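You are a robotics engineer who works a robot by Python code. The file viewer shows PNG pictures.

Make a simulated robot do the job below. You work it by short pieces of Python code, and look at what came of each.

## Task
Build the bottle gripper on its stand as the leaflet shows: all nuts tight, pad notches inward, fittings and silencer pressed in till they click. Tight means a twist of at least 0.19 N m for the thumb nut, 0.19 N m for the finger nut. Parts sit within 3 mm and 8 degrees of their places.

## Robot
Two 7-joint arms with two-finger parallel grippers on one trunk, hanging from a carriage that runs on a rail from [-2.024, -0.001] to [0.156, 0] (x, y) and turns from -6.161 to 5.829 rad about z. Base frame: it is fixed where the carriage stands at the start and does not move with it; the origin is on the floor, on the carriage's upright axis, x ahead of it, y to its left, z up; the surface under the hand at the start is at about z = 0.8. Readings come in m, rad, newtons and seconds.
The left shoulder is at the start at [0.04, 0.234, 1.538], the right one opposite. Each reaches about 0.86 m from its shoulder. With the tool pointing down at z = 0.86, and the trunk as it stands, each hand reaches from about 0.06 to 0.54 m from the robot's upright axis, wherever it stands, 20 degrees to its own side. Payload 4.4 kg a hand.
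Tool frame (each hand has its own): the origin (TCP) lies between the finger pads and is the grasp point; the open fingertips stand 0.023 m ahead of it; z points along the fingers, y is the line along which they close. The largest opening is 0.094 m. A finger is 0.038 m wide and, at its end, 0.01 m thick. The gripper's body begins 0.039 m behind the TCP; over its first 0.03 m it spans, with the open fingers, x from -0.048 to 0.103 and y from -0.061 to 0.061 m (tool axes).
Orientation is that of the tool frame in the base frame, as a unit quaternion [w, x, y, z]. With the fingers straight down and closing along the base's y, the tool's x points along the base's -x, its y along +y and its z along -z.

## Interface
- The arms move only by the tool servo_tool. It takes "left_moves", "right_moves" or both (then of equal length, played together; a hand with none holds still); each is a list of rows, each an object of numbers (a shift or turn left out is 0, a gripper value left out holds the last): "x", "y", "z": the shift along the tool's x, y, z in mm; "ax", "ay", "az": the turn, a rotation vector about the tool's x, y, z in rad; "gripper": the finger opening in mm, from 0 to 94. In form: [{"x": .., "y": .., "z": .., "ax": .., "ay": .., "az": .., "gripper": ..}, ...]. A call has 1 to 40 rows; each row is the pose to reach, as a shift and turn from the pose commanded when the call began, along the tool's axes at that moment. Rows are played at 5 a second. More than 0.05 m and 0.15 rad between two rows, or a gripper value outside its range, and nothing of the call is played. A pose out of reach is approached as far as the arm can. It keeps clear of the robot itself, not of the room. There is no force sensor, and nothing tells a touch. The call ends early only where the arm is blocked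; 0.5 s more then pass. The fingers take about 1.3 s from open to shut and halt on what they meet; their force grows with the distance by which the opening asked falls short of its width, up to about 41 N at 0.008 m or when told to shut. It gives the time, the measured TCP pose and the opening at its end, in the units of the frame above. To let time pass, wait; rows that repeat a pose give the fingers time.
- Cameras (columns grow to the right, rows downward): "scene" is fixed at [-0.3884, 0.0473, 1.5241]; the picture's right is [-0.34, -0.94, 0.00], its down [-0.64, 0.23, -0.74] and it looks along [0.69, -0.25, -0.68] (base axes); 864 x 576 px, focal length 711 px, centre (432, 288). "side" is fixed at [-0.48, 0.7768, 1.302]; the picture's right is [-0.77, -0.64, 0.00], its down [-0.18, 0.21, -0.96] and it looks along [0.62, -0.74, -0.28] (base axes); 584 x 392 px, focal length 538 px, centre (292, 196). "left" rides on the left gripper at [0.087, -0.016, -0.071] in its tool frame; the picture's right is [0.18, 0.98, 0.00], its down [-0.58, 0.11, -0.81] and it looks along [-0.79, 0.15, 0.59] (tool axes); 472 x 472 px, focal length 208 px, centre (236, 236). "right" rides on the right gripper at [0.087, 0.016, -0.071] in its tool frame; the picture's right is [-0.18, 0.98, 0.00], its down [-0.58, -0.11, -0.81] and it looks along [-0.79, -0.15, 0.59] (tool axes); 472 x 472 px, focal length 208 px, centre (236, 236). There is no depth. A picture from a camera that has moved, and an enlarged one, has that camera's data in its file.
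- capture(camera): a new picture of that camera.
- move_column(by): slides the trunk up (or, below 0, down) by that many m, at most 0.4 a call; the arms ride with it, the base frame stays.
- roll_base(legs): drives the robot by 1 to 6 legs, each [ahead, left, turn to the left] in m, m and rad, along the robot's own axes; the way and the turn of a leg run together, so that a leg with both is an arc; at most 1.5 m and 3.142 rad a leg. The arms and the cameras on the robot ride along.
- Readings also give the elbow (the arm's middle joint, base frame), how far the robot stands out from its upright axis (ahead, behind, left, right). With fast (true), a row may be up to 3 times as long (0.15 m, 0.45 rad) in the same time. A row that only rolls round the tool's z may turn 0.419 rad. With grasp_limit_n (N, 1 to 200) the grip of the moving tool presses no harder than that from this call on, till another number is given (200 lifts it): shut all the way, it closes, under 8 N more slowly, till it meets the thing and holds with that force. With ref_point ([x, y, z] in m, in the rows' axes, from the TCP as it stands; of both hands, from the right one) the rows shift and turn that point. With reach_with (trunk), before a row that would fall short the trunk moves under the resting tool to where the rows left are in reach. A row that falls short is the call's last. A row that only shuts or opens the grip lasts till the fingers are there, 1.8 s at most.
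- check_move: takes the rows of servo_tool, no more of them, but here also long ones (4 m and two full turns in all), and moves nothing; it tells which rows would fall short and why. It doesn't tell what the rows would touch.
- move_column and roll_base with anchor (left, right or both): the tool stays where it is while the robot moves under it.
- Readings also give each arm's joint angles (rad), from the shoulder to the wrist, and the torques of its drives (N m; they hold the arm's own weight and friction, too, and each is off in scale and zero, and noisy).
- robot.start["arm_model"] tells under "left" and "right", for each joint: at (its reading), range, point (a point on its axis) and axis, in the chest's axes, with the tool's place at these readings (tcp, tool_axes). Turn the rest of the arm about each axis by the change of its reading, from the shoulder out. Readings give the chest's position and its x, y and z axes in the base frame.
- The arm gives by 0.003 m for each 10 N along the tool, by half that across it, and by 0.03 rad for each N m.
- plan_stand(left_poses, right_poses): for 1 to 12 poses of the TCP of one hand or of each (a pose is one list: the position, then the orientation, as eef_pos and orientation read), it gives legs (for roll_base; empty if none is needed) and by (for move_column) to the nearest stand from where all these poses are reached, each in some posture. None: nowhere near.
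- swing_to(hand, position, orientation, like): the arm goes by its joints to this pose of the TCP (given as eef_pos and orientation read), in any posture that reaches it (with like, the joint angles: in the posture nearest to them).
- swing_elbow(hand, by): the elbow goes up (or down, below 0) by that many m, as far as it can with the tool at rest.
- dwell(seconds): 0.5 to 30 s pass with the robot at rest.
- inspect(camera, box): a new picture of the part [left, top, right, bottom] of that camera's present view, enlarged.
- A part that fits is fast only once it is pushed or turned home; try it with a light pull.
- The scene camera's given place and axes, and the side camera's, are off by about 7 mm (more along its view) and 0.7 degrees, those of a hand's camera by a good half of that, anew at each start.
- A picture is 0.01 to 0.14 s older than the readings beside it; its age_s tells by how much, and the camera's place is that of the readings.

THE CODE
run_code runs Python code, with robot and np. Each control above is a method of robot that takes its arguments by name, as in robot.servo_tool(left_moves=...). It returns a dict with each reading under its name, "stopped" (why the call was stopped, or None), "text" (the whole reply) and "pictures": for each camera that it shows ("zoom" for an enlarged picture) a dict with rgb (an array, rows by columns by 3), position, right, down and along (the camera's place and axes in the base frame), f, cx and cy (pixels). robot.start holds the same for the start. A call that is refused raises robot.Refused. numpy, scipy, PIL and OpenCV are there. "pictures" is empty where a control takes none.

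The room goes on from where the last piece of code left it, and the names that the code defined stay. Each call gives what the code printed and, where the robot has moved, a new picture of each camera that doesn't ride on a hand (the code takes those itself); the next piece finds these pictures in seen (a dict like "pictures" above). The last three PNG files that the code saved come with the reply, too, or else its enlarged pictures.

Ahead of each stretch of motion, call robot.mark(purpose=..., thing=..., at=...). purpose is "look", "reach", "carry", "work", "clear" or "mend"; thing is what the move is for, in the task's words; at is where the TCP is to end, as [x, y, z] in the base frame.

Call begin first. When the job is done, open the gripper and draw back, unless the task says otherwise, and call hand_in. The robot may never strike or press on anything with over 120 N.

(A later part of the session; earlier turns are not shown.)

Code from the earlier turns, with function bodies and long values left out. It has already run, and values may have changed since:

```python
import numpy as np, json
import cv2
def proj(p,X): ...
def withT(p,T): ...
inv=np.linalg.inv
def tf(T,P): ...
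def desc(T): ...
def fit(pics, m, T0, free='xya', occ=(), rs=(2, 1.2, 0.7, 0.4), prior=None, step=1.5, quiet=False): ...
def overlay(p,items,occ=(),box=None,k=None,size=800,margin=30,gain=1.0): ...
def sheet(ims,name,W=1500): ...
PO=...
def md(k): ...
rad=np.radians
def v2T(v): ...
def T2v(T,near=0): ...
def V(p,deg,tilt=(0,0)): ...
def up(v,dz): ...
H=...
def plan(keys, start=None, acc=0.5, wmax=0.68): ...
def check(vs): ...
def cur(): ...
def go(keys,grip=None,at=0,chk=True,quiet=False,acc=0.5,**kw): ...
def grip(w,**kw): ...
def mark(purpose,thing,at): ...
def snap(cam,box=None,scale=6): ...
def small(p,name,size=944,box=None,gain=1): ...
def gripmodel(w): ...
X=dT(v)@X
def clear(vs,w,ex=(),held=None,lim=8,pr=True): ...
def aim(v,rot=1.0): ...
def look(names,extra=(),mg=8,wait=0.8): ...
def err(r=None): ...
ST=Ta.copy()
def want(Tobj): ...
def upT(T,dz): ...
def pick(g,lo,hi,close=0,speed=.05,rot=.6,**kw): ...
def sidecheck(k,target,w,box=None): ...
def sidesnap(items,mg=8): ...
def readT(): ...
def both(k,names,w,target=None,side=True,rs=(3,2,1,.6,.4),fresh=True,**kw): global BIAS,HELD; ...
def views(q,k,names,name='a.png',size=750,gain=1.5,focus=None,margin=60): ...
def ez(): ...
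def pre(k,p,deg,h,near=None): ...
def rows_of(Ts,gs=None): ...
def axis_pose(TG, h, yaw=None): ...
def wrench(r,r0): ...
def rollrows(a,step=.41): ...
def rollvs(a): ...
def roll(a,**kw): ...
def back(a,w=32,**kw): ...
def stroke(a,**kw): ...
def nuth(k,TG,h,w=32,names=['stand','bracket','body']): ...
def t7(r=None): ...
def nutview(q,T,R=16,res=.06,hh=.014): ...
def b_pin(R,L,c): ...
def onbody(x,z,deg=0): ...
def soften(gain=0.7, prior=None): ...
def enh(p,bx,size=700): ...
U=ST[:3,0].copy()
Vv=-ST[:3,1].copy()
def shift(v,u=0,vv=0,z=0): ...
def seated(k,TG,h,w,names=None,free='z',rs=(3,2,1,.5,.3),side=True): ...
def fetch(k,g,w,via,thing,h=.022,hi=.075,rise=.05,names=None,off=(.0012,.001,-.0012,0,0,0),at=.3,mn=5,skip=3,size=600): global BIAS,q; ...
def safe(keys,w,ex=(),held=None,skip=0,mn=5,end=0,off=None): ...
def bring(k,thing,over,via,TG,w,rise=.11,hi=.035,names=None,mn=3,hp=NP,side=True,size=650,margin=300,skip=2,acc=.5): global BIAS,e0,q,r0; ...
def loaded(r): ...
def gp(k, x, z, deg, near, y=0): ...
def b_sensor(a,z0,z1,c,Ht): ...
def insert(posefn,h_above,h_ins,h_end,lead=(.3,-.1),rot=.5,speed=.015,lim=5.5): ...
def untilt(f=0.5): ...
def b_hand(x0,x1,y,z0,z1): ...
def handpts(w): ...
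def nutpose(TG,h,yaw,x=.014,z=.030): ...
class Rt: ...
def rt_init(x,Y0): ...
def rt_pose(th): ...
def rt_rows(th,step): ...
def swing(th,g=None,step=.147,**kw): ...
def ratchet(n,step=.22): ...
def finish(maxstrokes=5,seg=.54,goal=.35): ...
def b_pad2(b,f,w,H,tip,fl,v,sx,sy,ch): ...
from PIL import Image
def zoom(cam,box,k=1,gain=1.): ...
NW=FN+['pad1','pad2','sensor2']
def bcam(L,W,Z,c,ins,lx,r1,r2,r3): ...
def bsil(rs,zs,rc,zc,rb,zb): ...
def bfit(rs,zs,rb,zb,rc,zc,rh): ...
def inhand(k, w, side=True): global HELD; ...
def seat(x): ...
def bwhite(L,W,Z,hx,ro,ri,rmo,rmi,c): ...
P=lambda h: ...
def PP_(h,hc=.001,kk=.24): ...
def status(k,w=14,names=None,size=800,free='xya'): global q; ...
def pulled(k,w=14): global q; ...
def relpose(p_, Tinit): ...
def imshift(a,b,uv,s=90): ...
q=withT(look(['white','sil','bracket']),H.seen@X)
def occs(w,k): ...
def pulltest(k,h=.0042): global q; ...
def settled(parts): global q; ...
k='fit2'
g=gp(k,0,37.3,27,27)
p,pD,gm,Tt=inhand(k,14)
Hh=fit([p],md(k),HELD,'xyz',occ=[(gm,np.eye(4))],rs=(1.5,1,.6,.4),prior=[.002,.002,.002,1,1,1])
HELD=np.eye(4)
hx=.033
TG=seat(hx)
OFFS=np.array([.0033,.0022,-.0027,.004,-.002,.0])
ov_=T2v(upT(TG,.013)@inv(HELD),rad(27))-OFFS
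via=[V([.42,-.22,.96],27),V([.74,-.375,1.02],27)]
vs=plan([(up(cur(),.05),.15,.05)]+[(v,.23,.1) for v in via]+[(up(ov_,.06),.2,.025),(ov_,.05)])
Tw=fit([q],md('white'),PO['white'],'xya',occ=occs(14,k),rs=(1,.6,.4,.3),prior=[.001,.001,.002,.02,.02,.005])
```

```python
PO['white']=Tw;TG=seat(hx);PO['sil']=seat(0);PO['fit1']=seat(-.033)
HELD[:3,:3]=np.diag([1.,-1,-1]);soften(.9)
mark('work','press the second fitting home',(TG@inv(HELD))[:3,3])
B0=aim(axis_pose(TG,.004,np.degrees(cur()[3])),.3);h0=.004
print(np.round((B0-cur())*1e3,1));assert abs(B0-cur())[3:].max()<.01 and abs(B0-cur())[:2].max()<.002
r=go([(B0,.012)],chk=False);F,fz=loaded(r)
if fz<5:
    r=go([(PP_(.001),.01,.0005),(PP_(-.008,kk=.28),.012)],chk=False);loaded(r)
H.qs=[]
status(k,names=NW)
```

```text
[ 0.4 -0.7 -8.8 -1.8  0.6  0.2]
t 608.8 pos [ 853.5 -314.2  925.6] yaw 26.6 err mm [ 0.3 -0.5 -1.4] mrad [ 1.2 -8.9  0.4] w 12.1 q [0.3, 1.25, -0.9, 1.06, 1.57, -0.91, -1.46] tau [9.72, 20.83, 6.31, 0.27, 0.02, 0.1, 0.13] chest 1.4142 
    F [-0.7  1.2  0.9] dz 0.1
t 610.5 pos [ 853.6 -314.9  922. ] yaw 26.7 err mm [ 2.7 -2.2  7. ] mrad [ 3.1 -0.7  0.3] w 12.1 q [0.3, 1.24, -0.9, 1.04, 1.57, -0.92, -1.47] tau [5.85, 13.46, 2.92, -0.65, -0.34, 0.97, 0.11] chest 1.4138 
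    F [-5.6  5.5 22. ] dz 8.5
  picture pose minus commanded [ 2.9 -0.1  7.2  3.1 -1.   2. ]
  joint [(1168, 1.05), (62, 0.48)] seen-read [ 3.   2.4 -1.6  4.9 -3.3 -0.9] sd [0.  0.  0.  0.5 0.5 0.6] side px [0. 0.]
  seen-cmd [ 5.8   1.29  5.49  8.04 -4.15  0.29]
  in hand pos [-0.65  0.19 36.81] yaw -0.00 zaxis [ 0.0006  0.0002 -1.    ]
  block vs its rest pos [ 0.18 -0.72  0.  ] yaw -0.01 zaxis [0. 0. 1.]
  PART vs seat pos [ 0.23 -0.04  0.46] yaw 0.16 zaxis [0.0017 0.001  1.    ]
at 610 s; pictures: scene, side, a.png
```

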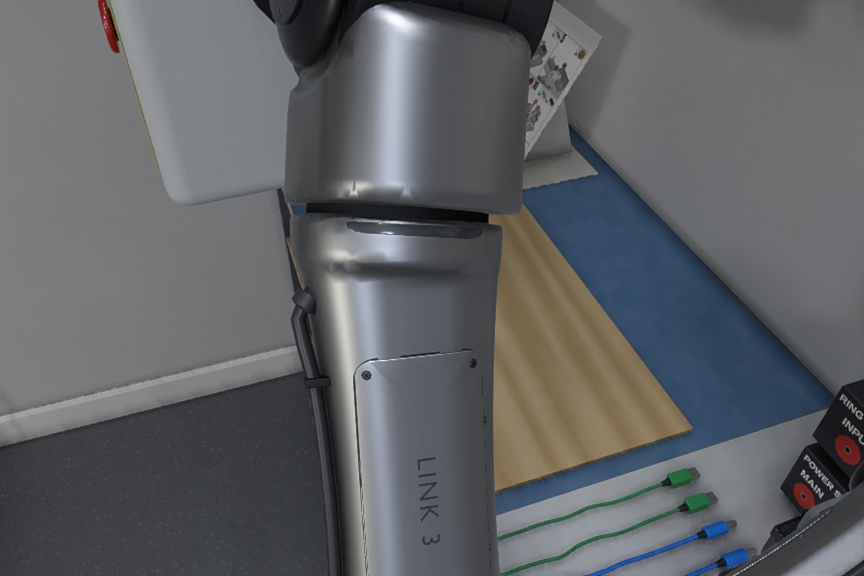

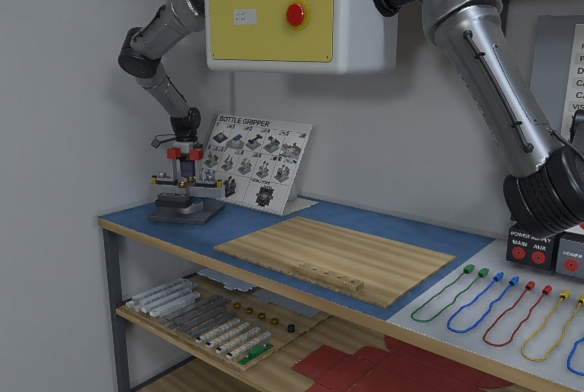

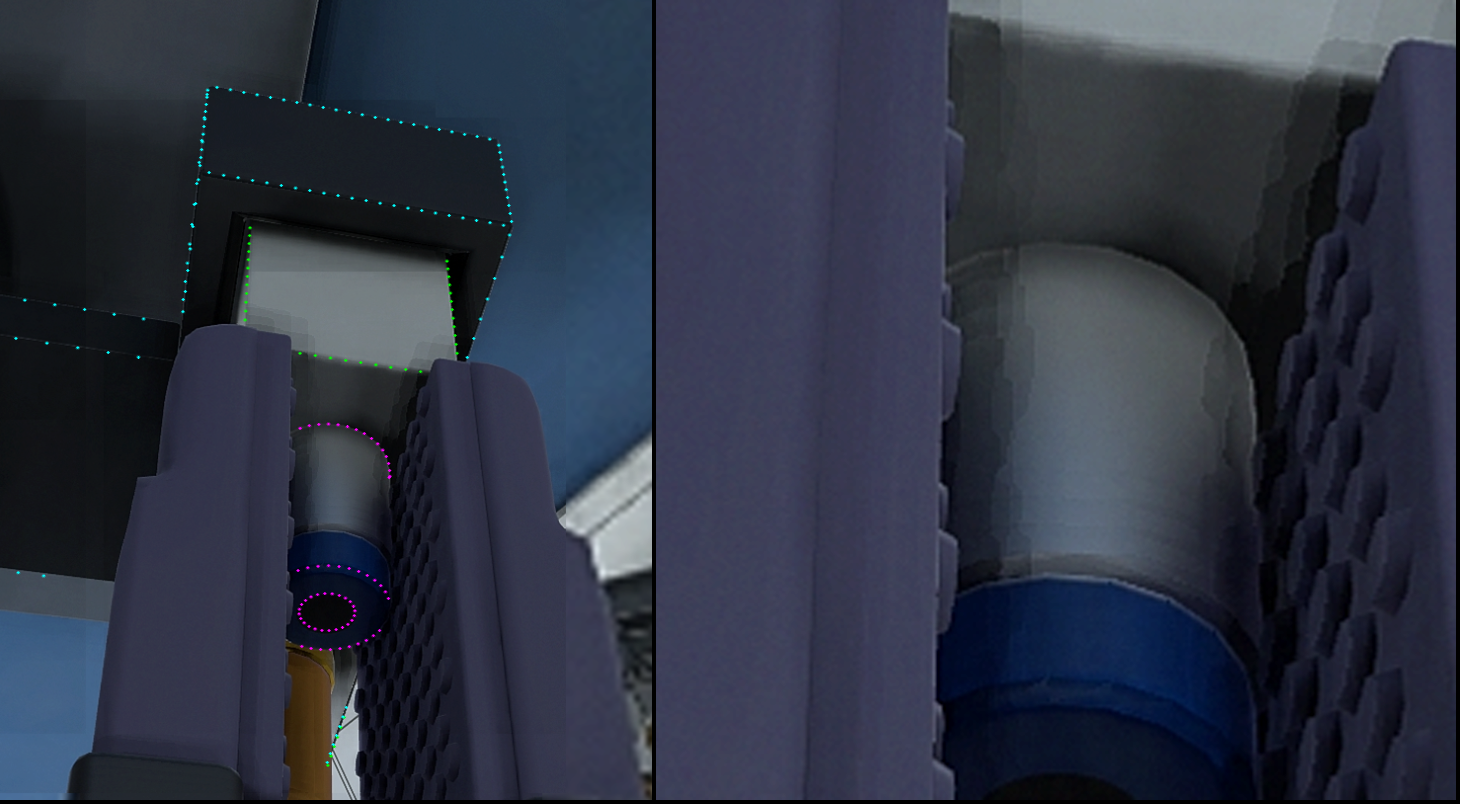

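```python
mark('work','light pull on the second fitting',B0)
qa,qb,uvs,uvf=pulltest(k)
uve=proj(qa,tf(PO['white'],np.array([[.048,-.006,.03]])))[0]
print('fitting',imshift(qa,qb,uvf,45),'| 1 mm would be',np.round(proj(qa,tf(PO['white'],np.array([[.048,-.006,.029]])))[0]-uve,1))
for p_ in(qa,qb):
    x=int(uve[0])-25;pr=p_['rgb'][int(uve[1])-30:int(uve[1])+30,x-15:x+15].astype(float).mean((1,2));print('block edge row',np.argmin(np.gradient(pr)))
box=[uve[0]-300,uve[1]-350,uve[0]+250,uve[1]+450]
sheet([small(p_,None,800,box=box,gain=2) for p_ in (qa,qb)],'a.png',W=1600)
p=sidesnap([(md('white'),PO['white'])],10);Image.fromarray(overlay(p,[(md('white'),PO['white'])],occ=occs(14,k),box=p['box'],size=900,gain=1.5)).save('b.png')
```

```text
t 611.7 pos [ 852.4 -314.4  923.6] yaw 26.6 err mm [-0.8 -0.7 -3.6] mrad [ 1.2 -0.2 -1.7] w 12.1 q [0.3, 1.24, -0.9, 1.05, 1.56, -0.92, -1.46] tau [9.79, 21.32, 6.84, -0.41, 0.04, -0.07, 0.08] chest 1.4147 
    F [-1.5  0.8 -0.5] dz -2.1
  picture pose minus commanded [-0.8 -0.7 -1.7  1.7  0.8 -0.7]
  joint [(1187, 1.03), (62, 0.65)] seen-read [ 4.   2.7 -1.3  7.1  1.2 -1.4] sd [0.  0.  0.1 0.5 0.5 0.6] side px [0. 0.]
  seen-cmd [ 3.21  2.03 -3.97  8.59  1.54 -2.63]
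  in hand pos [-0.6   0.19 36.69] yaw -0.00 zaxis [ 0.0029  0.0004 -1.    ]
  picture pose minus commanded [-0.8 -0.7 -1.7  1.7  0.8 -0.7]
hand rose 2.74 mm
fitting [-0.03  0.12] | 1 mm would be [-0.4 -6.4]
block edge row 25
block edge row 26
at 612 s; pictures: scene, side, a.png, b.png
```

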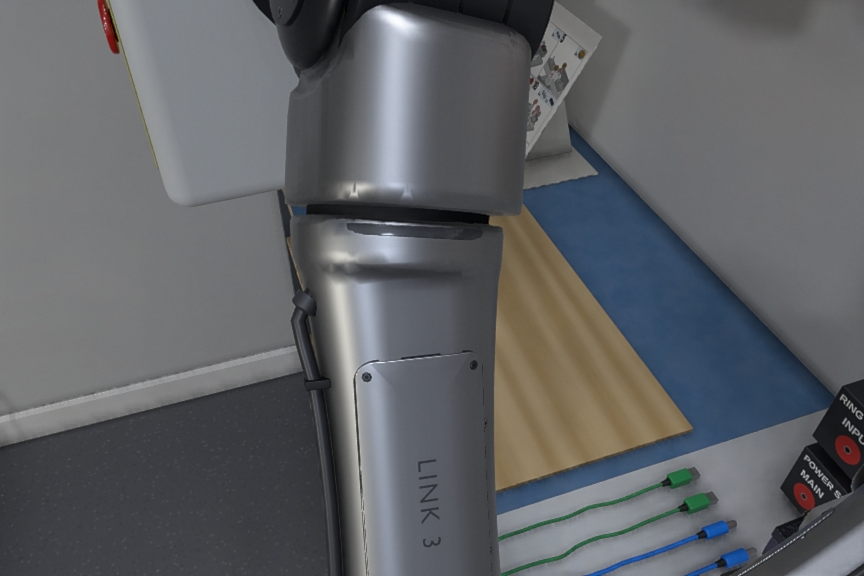

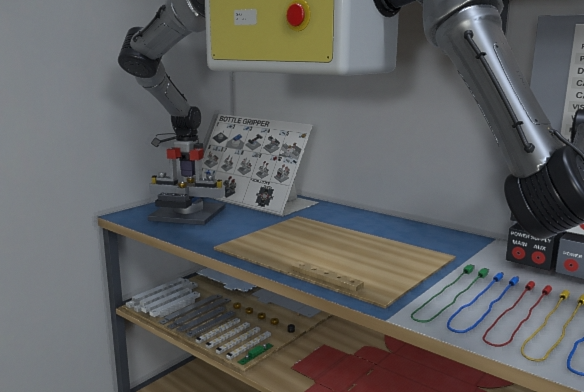

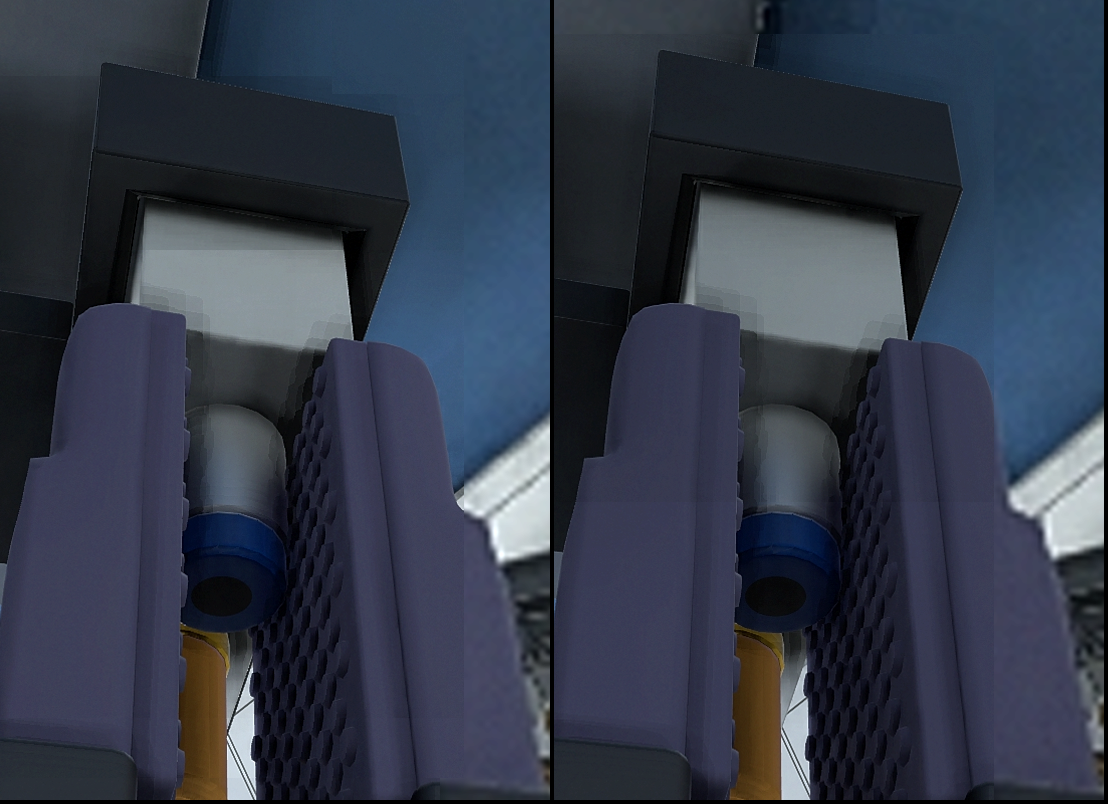

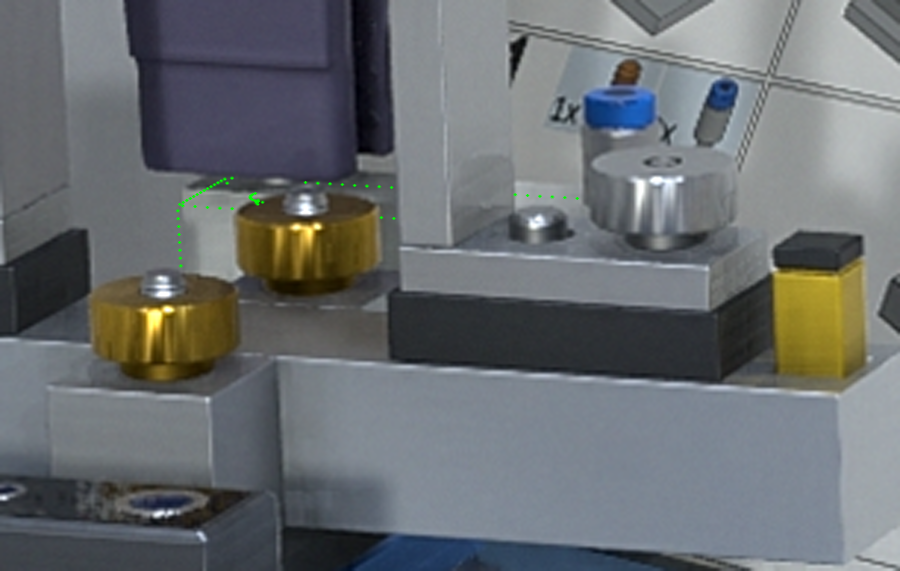

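```python
mark('work','set the valve block down',PP_(0))
r=go([(PP_(-.0008),.01)],chk=False);loaded(r)
mark('clear','second fitting',cur())
r=grip(34);PO[k]=seat(hx)
settled({'sil':0,'fit2':.033})
PO['fit1']=seat(-.033)
c=cur();c[4:]=0
end=V([.82,-.27,1.15],27)
keys=[(up(c,.13),.12,.05),(end,.18)]
vs=plan(keys);o=clear([v+OFFS for v in vs],50,lim=30);print(check(vs))
print(clear([end],60,lim=200,pr=False))
```

```text
t 612.4 pos [ 852.7 -313.6  921.1] yaw 26.6 err mm [-0.1 -0.1 -1.1] mrad [ 1.2 -0.7  0.3] w 12.1 q [0.3, 1.24, -0.9, 1.04, 1.57, -0.92, -1.47] tau [8.92, 20.02, 5.83, -0.19, -0.31, 0.06, 0.18] chest 1.4148 
    F [-1.9  1.6  3.8] dz 0.4
t 613.2 pos [ 852.  -313.8  920.1] yaw 26.6 err mm [-0.8 -0.3 -2.1] mrad [ 1.2 -0.7  0.3] w 34.2 q [0.3, 1.24, -0.9, 1.04, 1.57, -0.92, -1.47] tau [9.77, 19.93, 6.04, 0.46, 0.03, 0.02, 0.17] chest 1.4147 
  picture pose minus commanded [-0.5  0.9 -1.4  1.3  0.2  2. ]
  joint [(1115, 1.05)] seen-read [ 4.3  2.2 -0.9  7.4  1.  -1.2] sd [0.  0.  0.1 0.5 0.6 0.6] side px [0. 0.]
  seen-cmd [ 3.7   2.5  -2.66  8.61  0.72 -0.07]
  picture pose minus commanded [-0.5  0.9 -1.4  1.3  0.2  2. ]
  fit n [139] med px 0.39 inl 0.79 d [-0.14 -0.08  0.    0.    0.   -2.83]
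block pos [0.28 0.27 0.  ] yaw 0.08 zaxis [0. 0. 1.]
block, height free pos [-0.04  0.21 -0.45] yaw 0.05 zaxis [0. 0. 1.]
  fit n [73] med px 0.57 inl 0.86 d [0.   0.   0.14 0.   0.   0.  ]
  fit n [102] med px 0.66 inl 0.81 d [ 0.   0.  -0.1  0.   0.   0. ]
clearance {'body': (12.8, 'finger', 0.0), 'white': (14.0, 'finger', 0.0), 'nutb1': (18.0, 'finger', 0.0), 'fit2': (17.9, 'finger', 0.0), 'sil': (21.5, 'finger', 0.0), 'stand': (23.0, 'finger', 0.0), 'pad1': (15.2, 'body', 0.0), 'pad2': (25.1, 'wrist', 0.0), 'wall': (29.9, 'cam', 0.0)}
every row is in reach
{'finger1': (122.9, 'finger', 0.0), 'finger2': (122.9, 'finger', 0.0), 'pad1': (123.9, 'finger', 0.0), 'pad2': (123.9, 'finger', 0.0), 'wall': (66.2, 'cam', 0.0)}
at 613 s; pictures: scene, side, a.png
```

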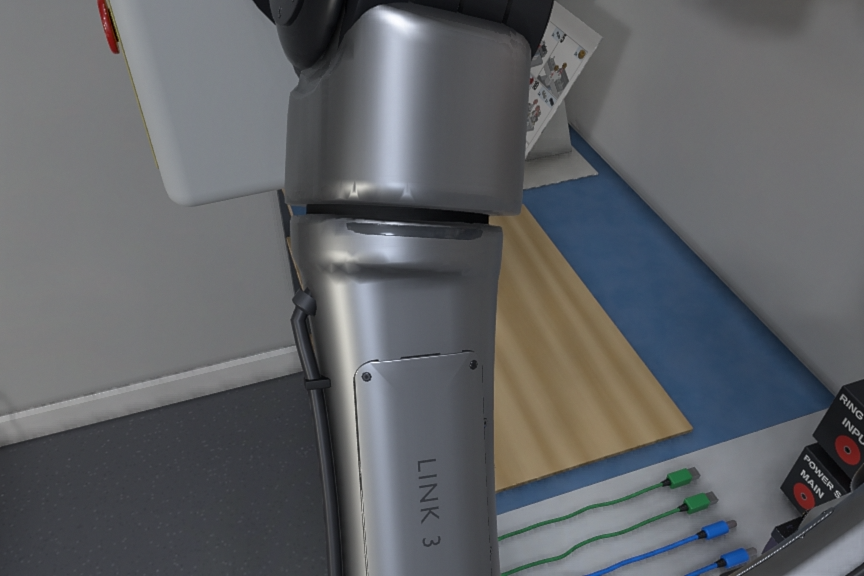

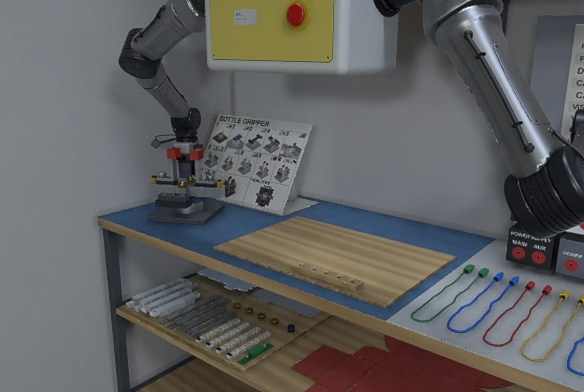

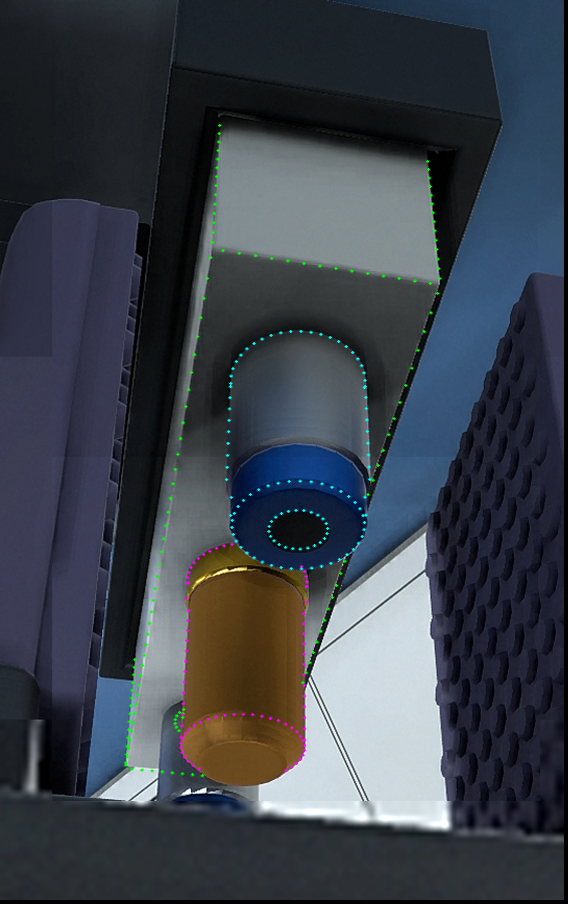

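```python
mark('clear','bottle gripper',end)
r=go(keys,grip=80,at=.55)
ALL=[j for j in PO]
print(ALL)
BIAS=np.array([.0035,.0023,-.001,0,0,0])
q=both(None,NW+['white','cam'],80,rs=(4,3,2,1,.6,.4))
q=withT(look(ALL),H.seen@X)
pS=sidesnap([(md(j),PO[j]) for j in ALL],8)
uv=np.concatenate([proj(q,tf(PO[j],md(j).sample(np.array([500.,0,0]),5)[0]*1e-3)) for j in ALL]);box=np.clip([*(uv.min(0)-30),*(uv.max(0)+30)],0,2832)
small(q,'a.png',1300,box=box,gain=1.4);small(pS,'b.png',1200,box=pS['box'],gain=1.3)
oc=[(gripmodel(80),H.seen)]+[(md(j),PO[j]) for j in ALL]
for j in ALL:
    try:
        T_=fit([q,pS],md(j),PO[j],'xyz',occ=oc,rs=(1.5,1,.6,.4),prior=[.002,.002,.002,1,1,1],quiet=True)
        print(j,'moved since placing',np.round((T_[:3,3]-PO[j][:3,3])*1e3,1),'| u,v,z',np.round([(T_[:3,3]-ST[:3,3])@U*1e3,(T_[:3,3]-ST[:3,3])@Vv*1e3,T_[2,3]*1e3],1))
    except Exception as e: print(j,'n/a',e)
```

```text
t 615.8 pos [ 820.9 -268.4 1147.3] yaw 26.7 err mm [ 0.9  1.6 -2.7] mrad [-5.  -4.4  1. ] w 80.1 q [0.31, 1.87, -0.96, 1.72, 1.82, -0.92, -1.26] tau [6.39, 19.68, 7.43, -1.54, 0.19, -0.08, 0.07] chest 1.4110 
['blue', 'bracket', 'body', 'white', 'cam', 'finger1', 'finger2', 'nutb1', 'nutb2', 'nuts1', 'nuts2', 'pin1', 'pin2', 'sensor1', 'sensor2', 'fit1', 'fit2', 'sil', 'stand', 'pad1', 'pad2']
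  picture pose minus commanded [ 0.7  2.  -2.7 -5.2 -2.   2.6]
  joint [(2456, 0.77)] seen-read [ 2.1  3.6 -0.2  4.6 -1.9 -2.5] sd [0.1 0.1 0.1 0.4 0.5 0.5] side px [0. 0.]
  seen-cmd [ 2.95  5.41 -2.86 -0.54 -5.06 -0.69]
  picture pose minus commanded [ 0.7  2.  -2.7 -5.2 -2.   2.6]
blue moved since placing [ 0.5 -0.4 -0. ] | u,v,z [ -0.6   0.3 841.7]
bracket moved since placing [ 0.1 -0.1  0.3] | u,v,z [  0.2  -0.5 853.8]
body moved since placing [-0.2  0.2  0.2] | u,v,z [ -0.2   0.3 861.6]
white moved since placing [ 0.1  0.2 -0. ] | u,v,z [-92.2  -0.2 861.2]
cam moved since placing [-0.4 -0.1 -0.1] | u,v,z [ 96.5  -0.8 861.5]
finger1 moved since placing [-0.1  0.  -0. ] | u,v,z [ -0.  -41.2 903.4]
finger2 moved since placing [ 0.2 -0.   0.3] | u,v,z [ -0.5  41.8 903.7]
nutb1 moved since placing [-0.1  0.  -0.1] | u,v,z [-29.9  -0.1 891.4]
nutb2 moved since placing [-0.3  0.2  0.2] | u,v,z [ 30.3  -0.2 891.7]
nuts1 moved since placing [ 0.1  0.1 -0.1] | u,v,z [ -0.5 -78.6 911. ]
nuts2 moved since placing [-0.1  0.1  0.4] | u,v,z [ -0.3  79.4 911.6]
pin1 moved since placing [-0.5  0.3  0.1] | u,v,z [  0.1  56.3 893.5]
pin2 moved since placing [ 0.1  0.1 -0.1] | u,v,z [ -0.4 -55.6 893.3]
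sensor1 moved since placing [-0.2 -0.3  0.1] | u,v,z [  -0.7 -106.2  879.2]
sensor2 moved since placing [-0.2 -0.4  1.1] | u,v,z [ -0.6 106.3 880.2]
fit1 moved since placing [0.1 0.3 0.4] | u,v,z [-92.1 -33.2 883.7]
fit2 moved since placing [0.2 0.3 0.6] | u,v,z [-92.2  32.9 883.9]
sil moved since placing [ 0.   0.2 -0.1] | u,v,z [-92.2  -0.3 883.2]
stand moved since placing [ 0.4 -0.2 -0.1] | u,v,z [ -0.4   0.3 798. ]
pad1 moved since placing [ 0.1 -0.1  0.7] | u,v,z [ -0.5  41.7 974.4]
pad2 moved since placing [-0.3  1.1  0.5] | u,v,z [  1.  -40.8 974.2]
at 616 s; pictures: scene, side, a.png, b.png
```

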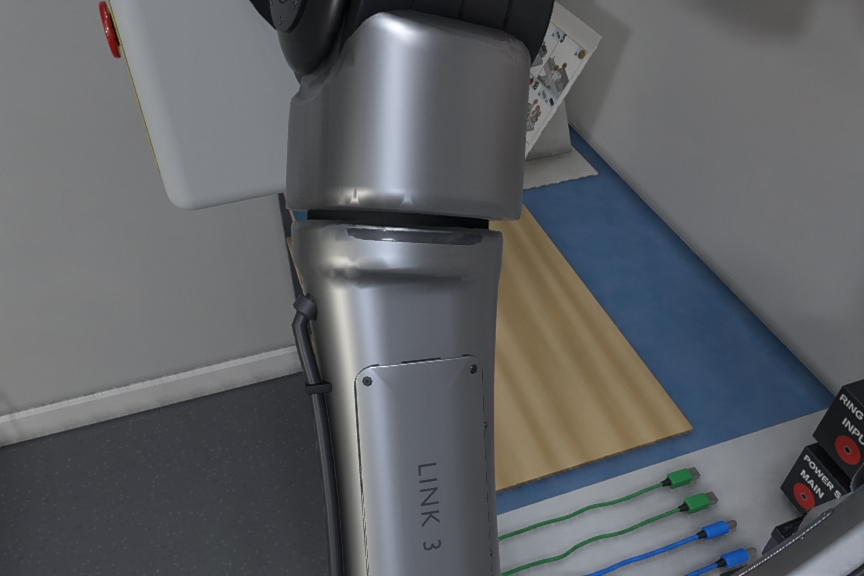

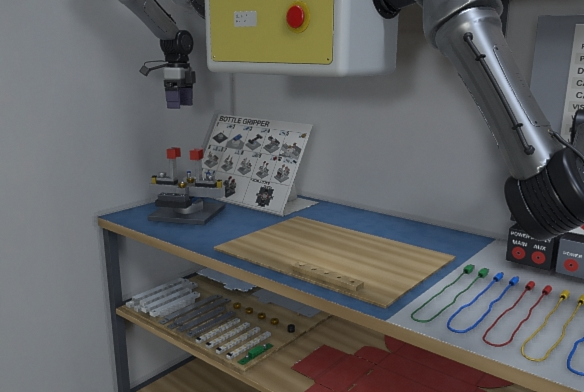

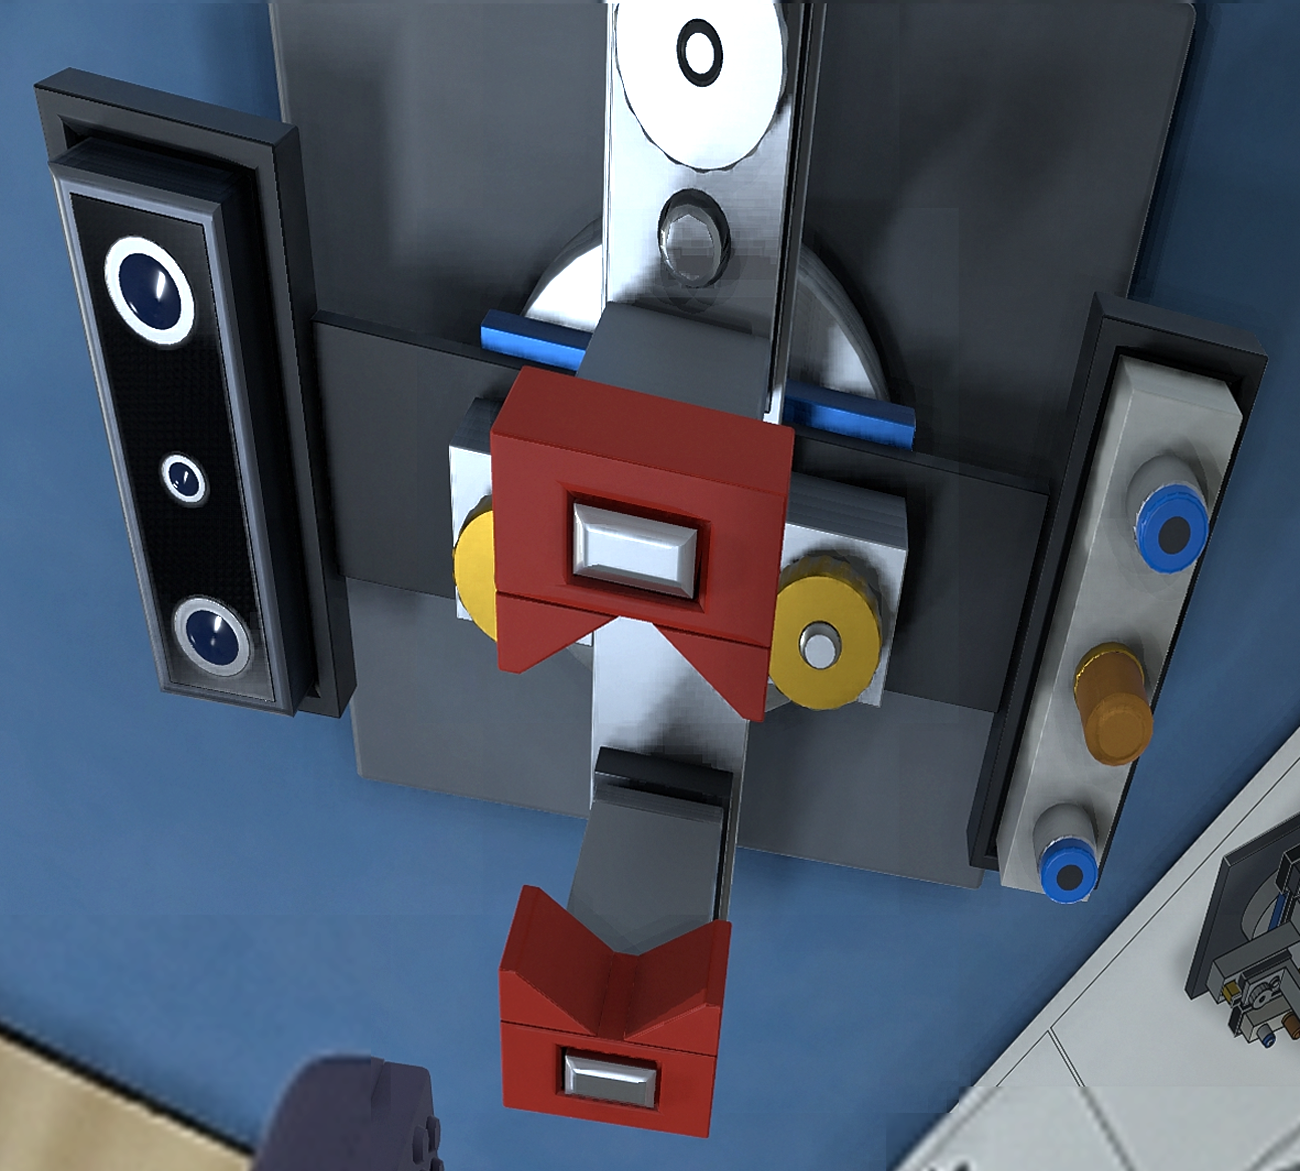

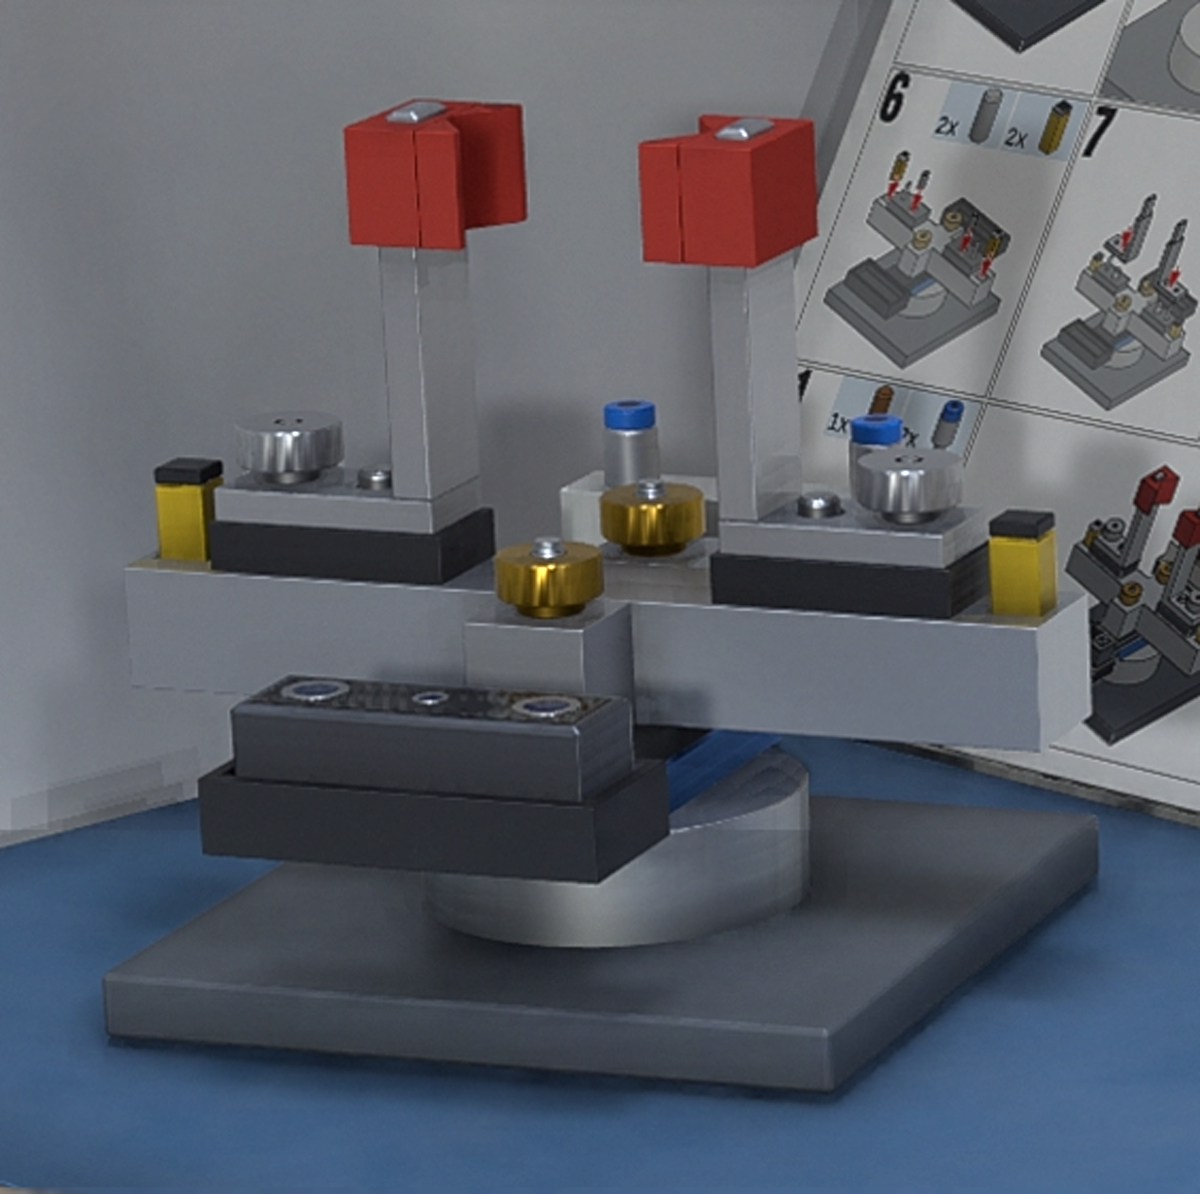

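```python
p=snap('side',[195,108,320,220])
c=np.float32([[216.5,113.5],[311.5,124.5],[282,215],[190,196]])*6
M=cv2.getPerspectiveTransform(c,np.float32([[0,0],[1400,0],[1400,1150],[0,1150]]))
Image.fromarray(np.clip(cv2.warpPerspective(p['rgb'],M,(1400,1150),flags=cv2.INTER_CUBIC)*1.6,0,255).astype(np.uint8)).save('a.png')
print(H.last['right_gripper_width'],H.last['right_eef_pos'],H.last['left_gripper_width'])
```

```text
0.0936 [-0.2814, -0.306, 0.9978] 0.0801
at 616 s; pictures: a.png
```

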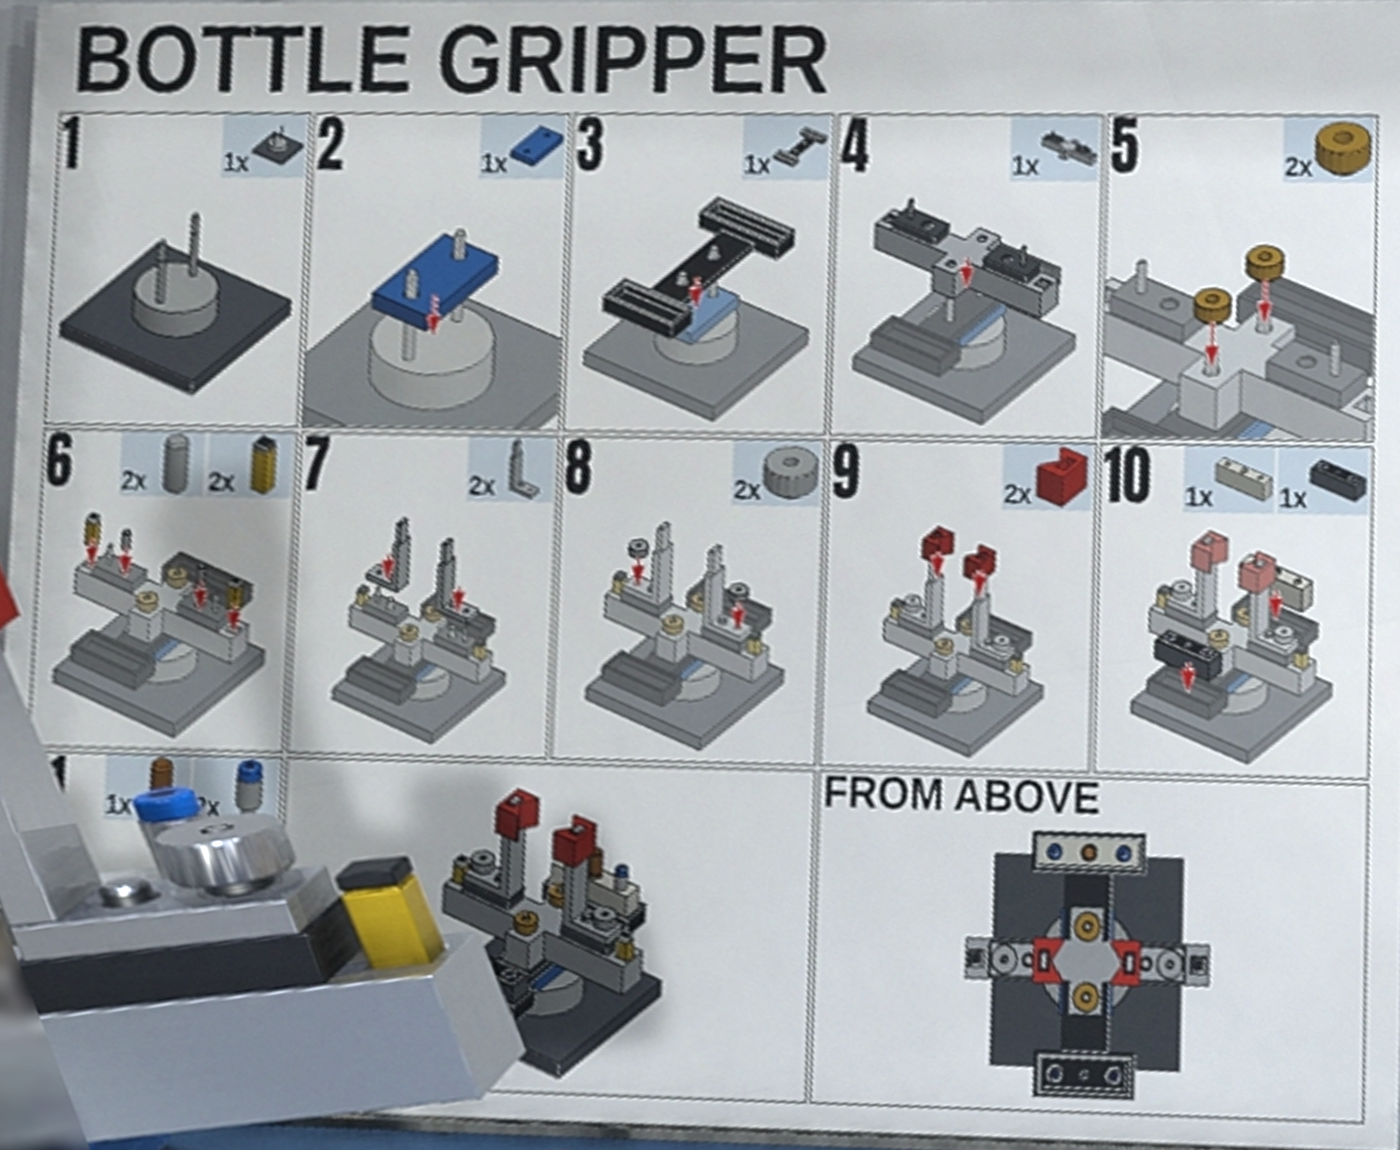

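Request:
hand_in()

```text
Handed in.
```

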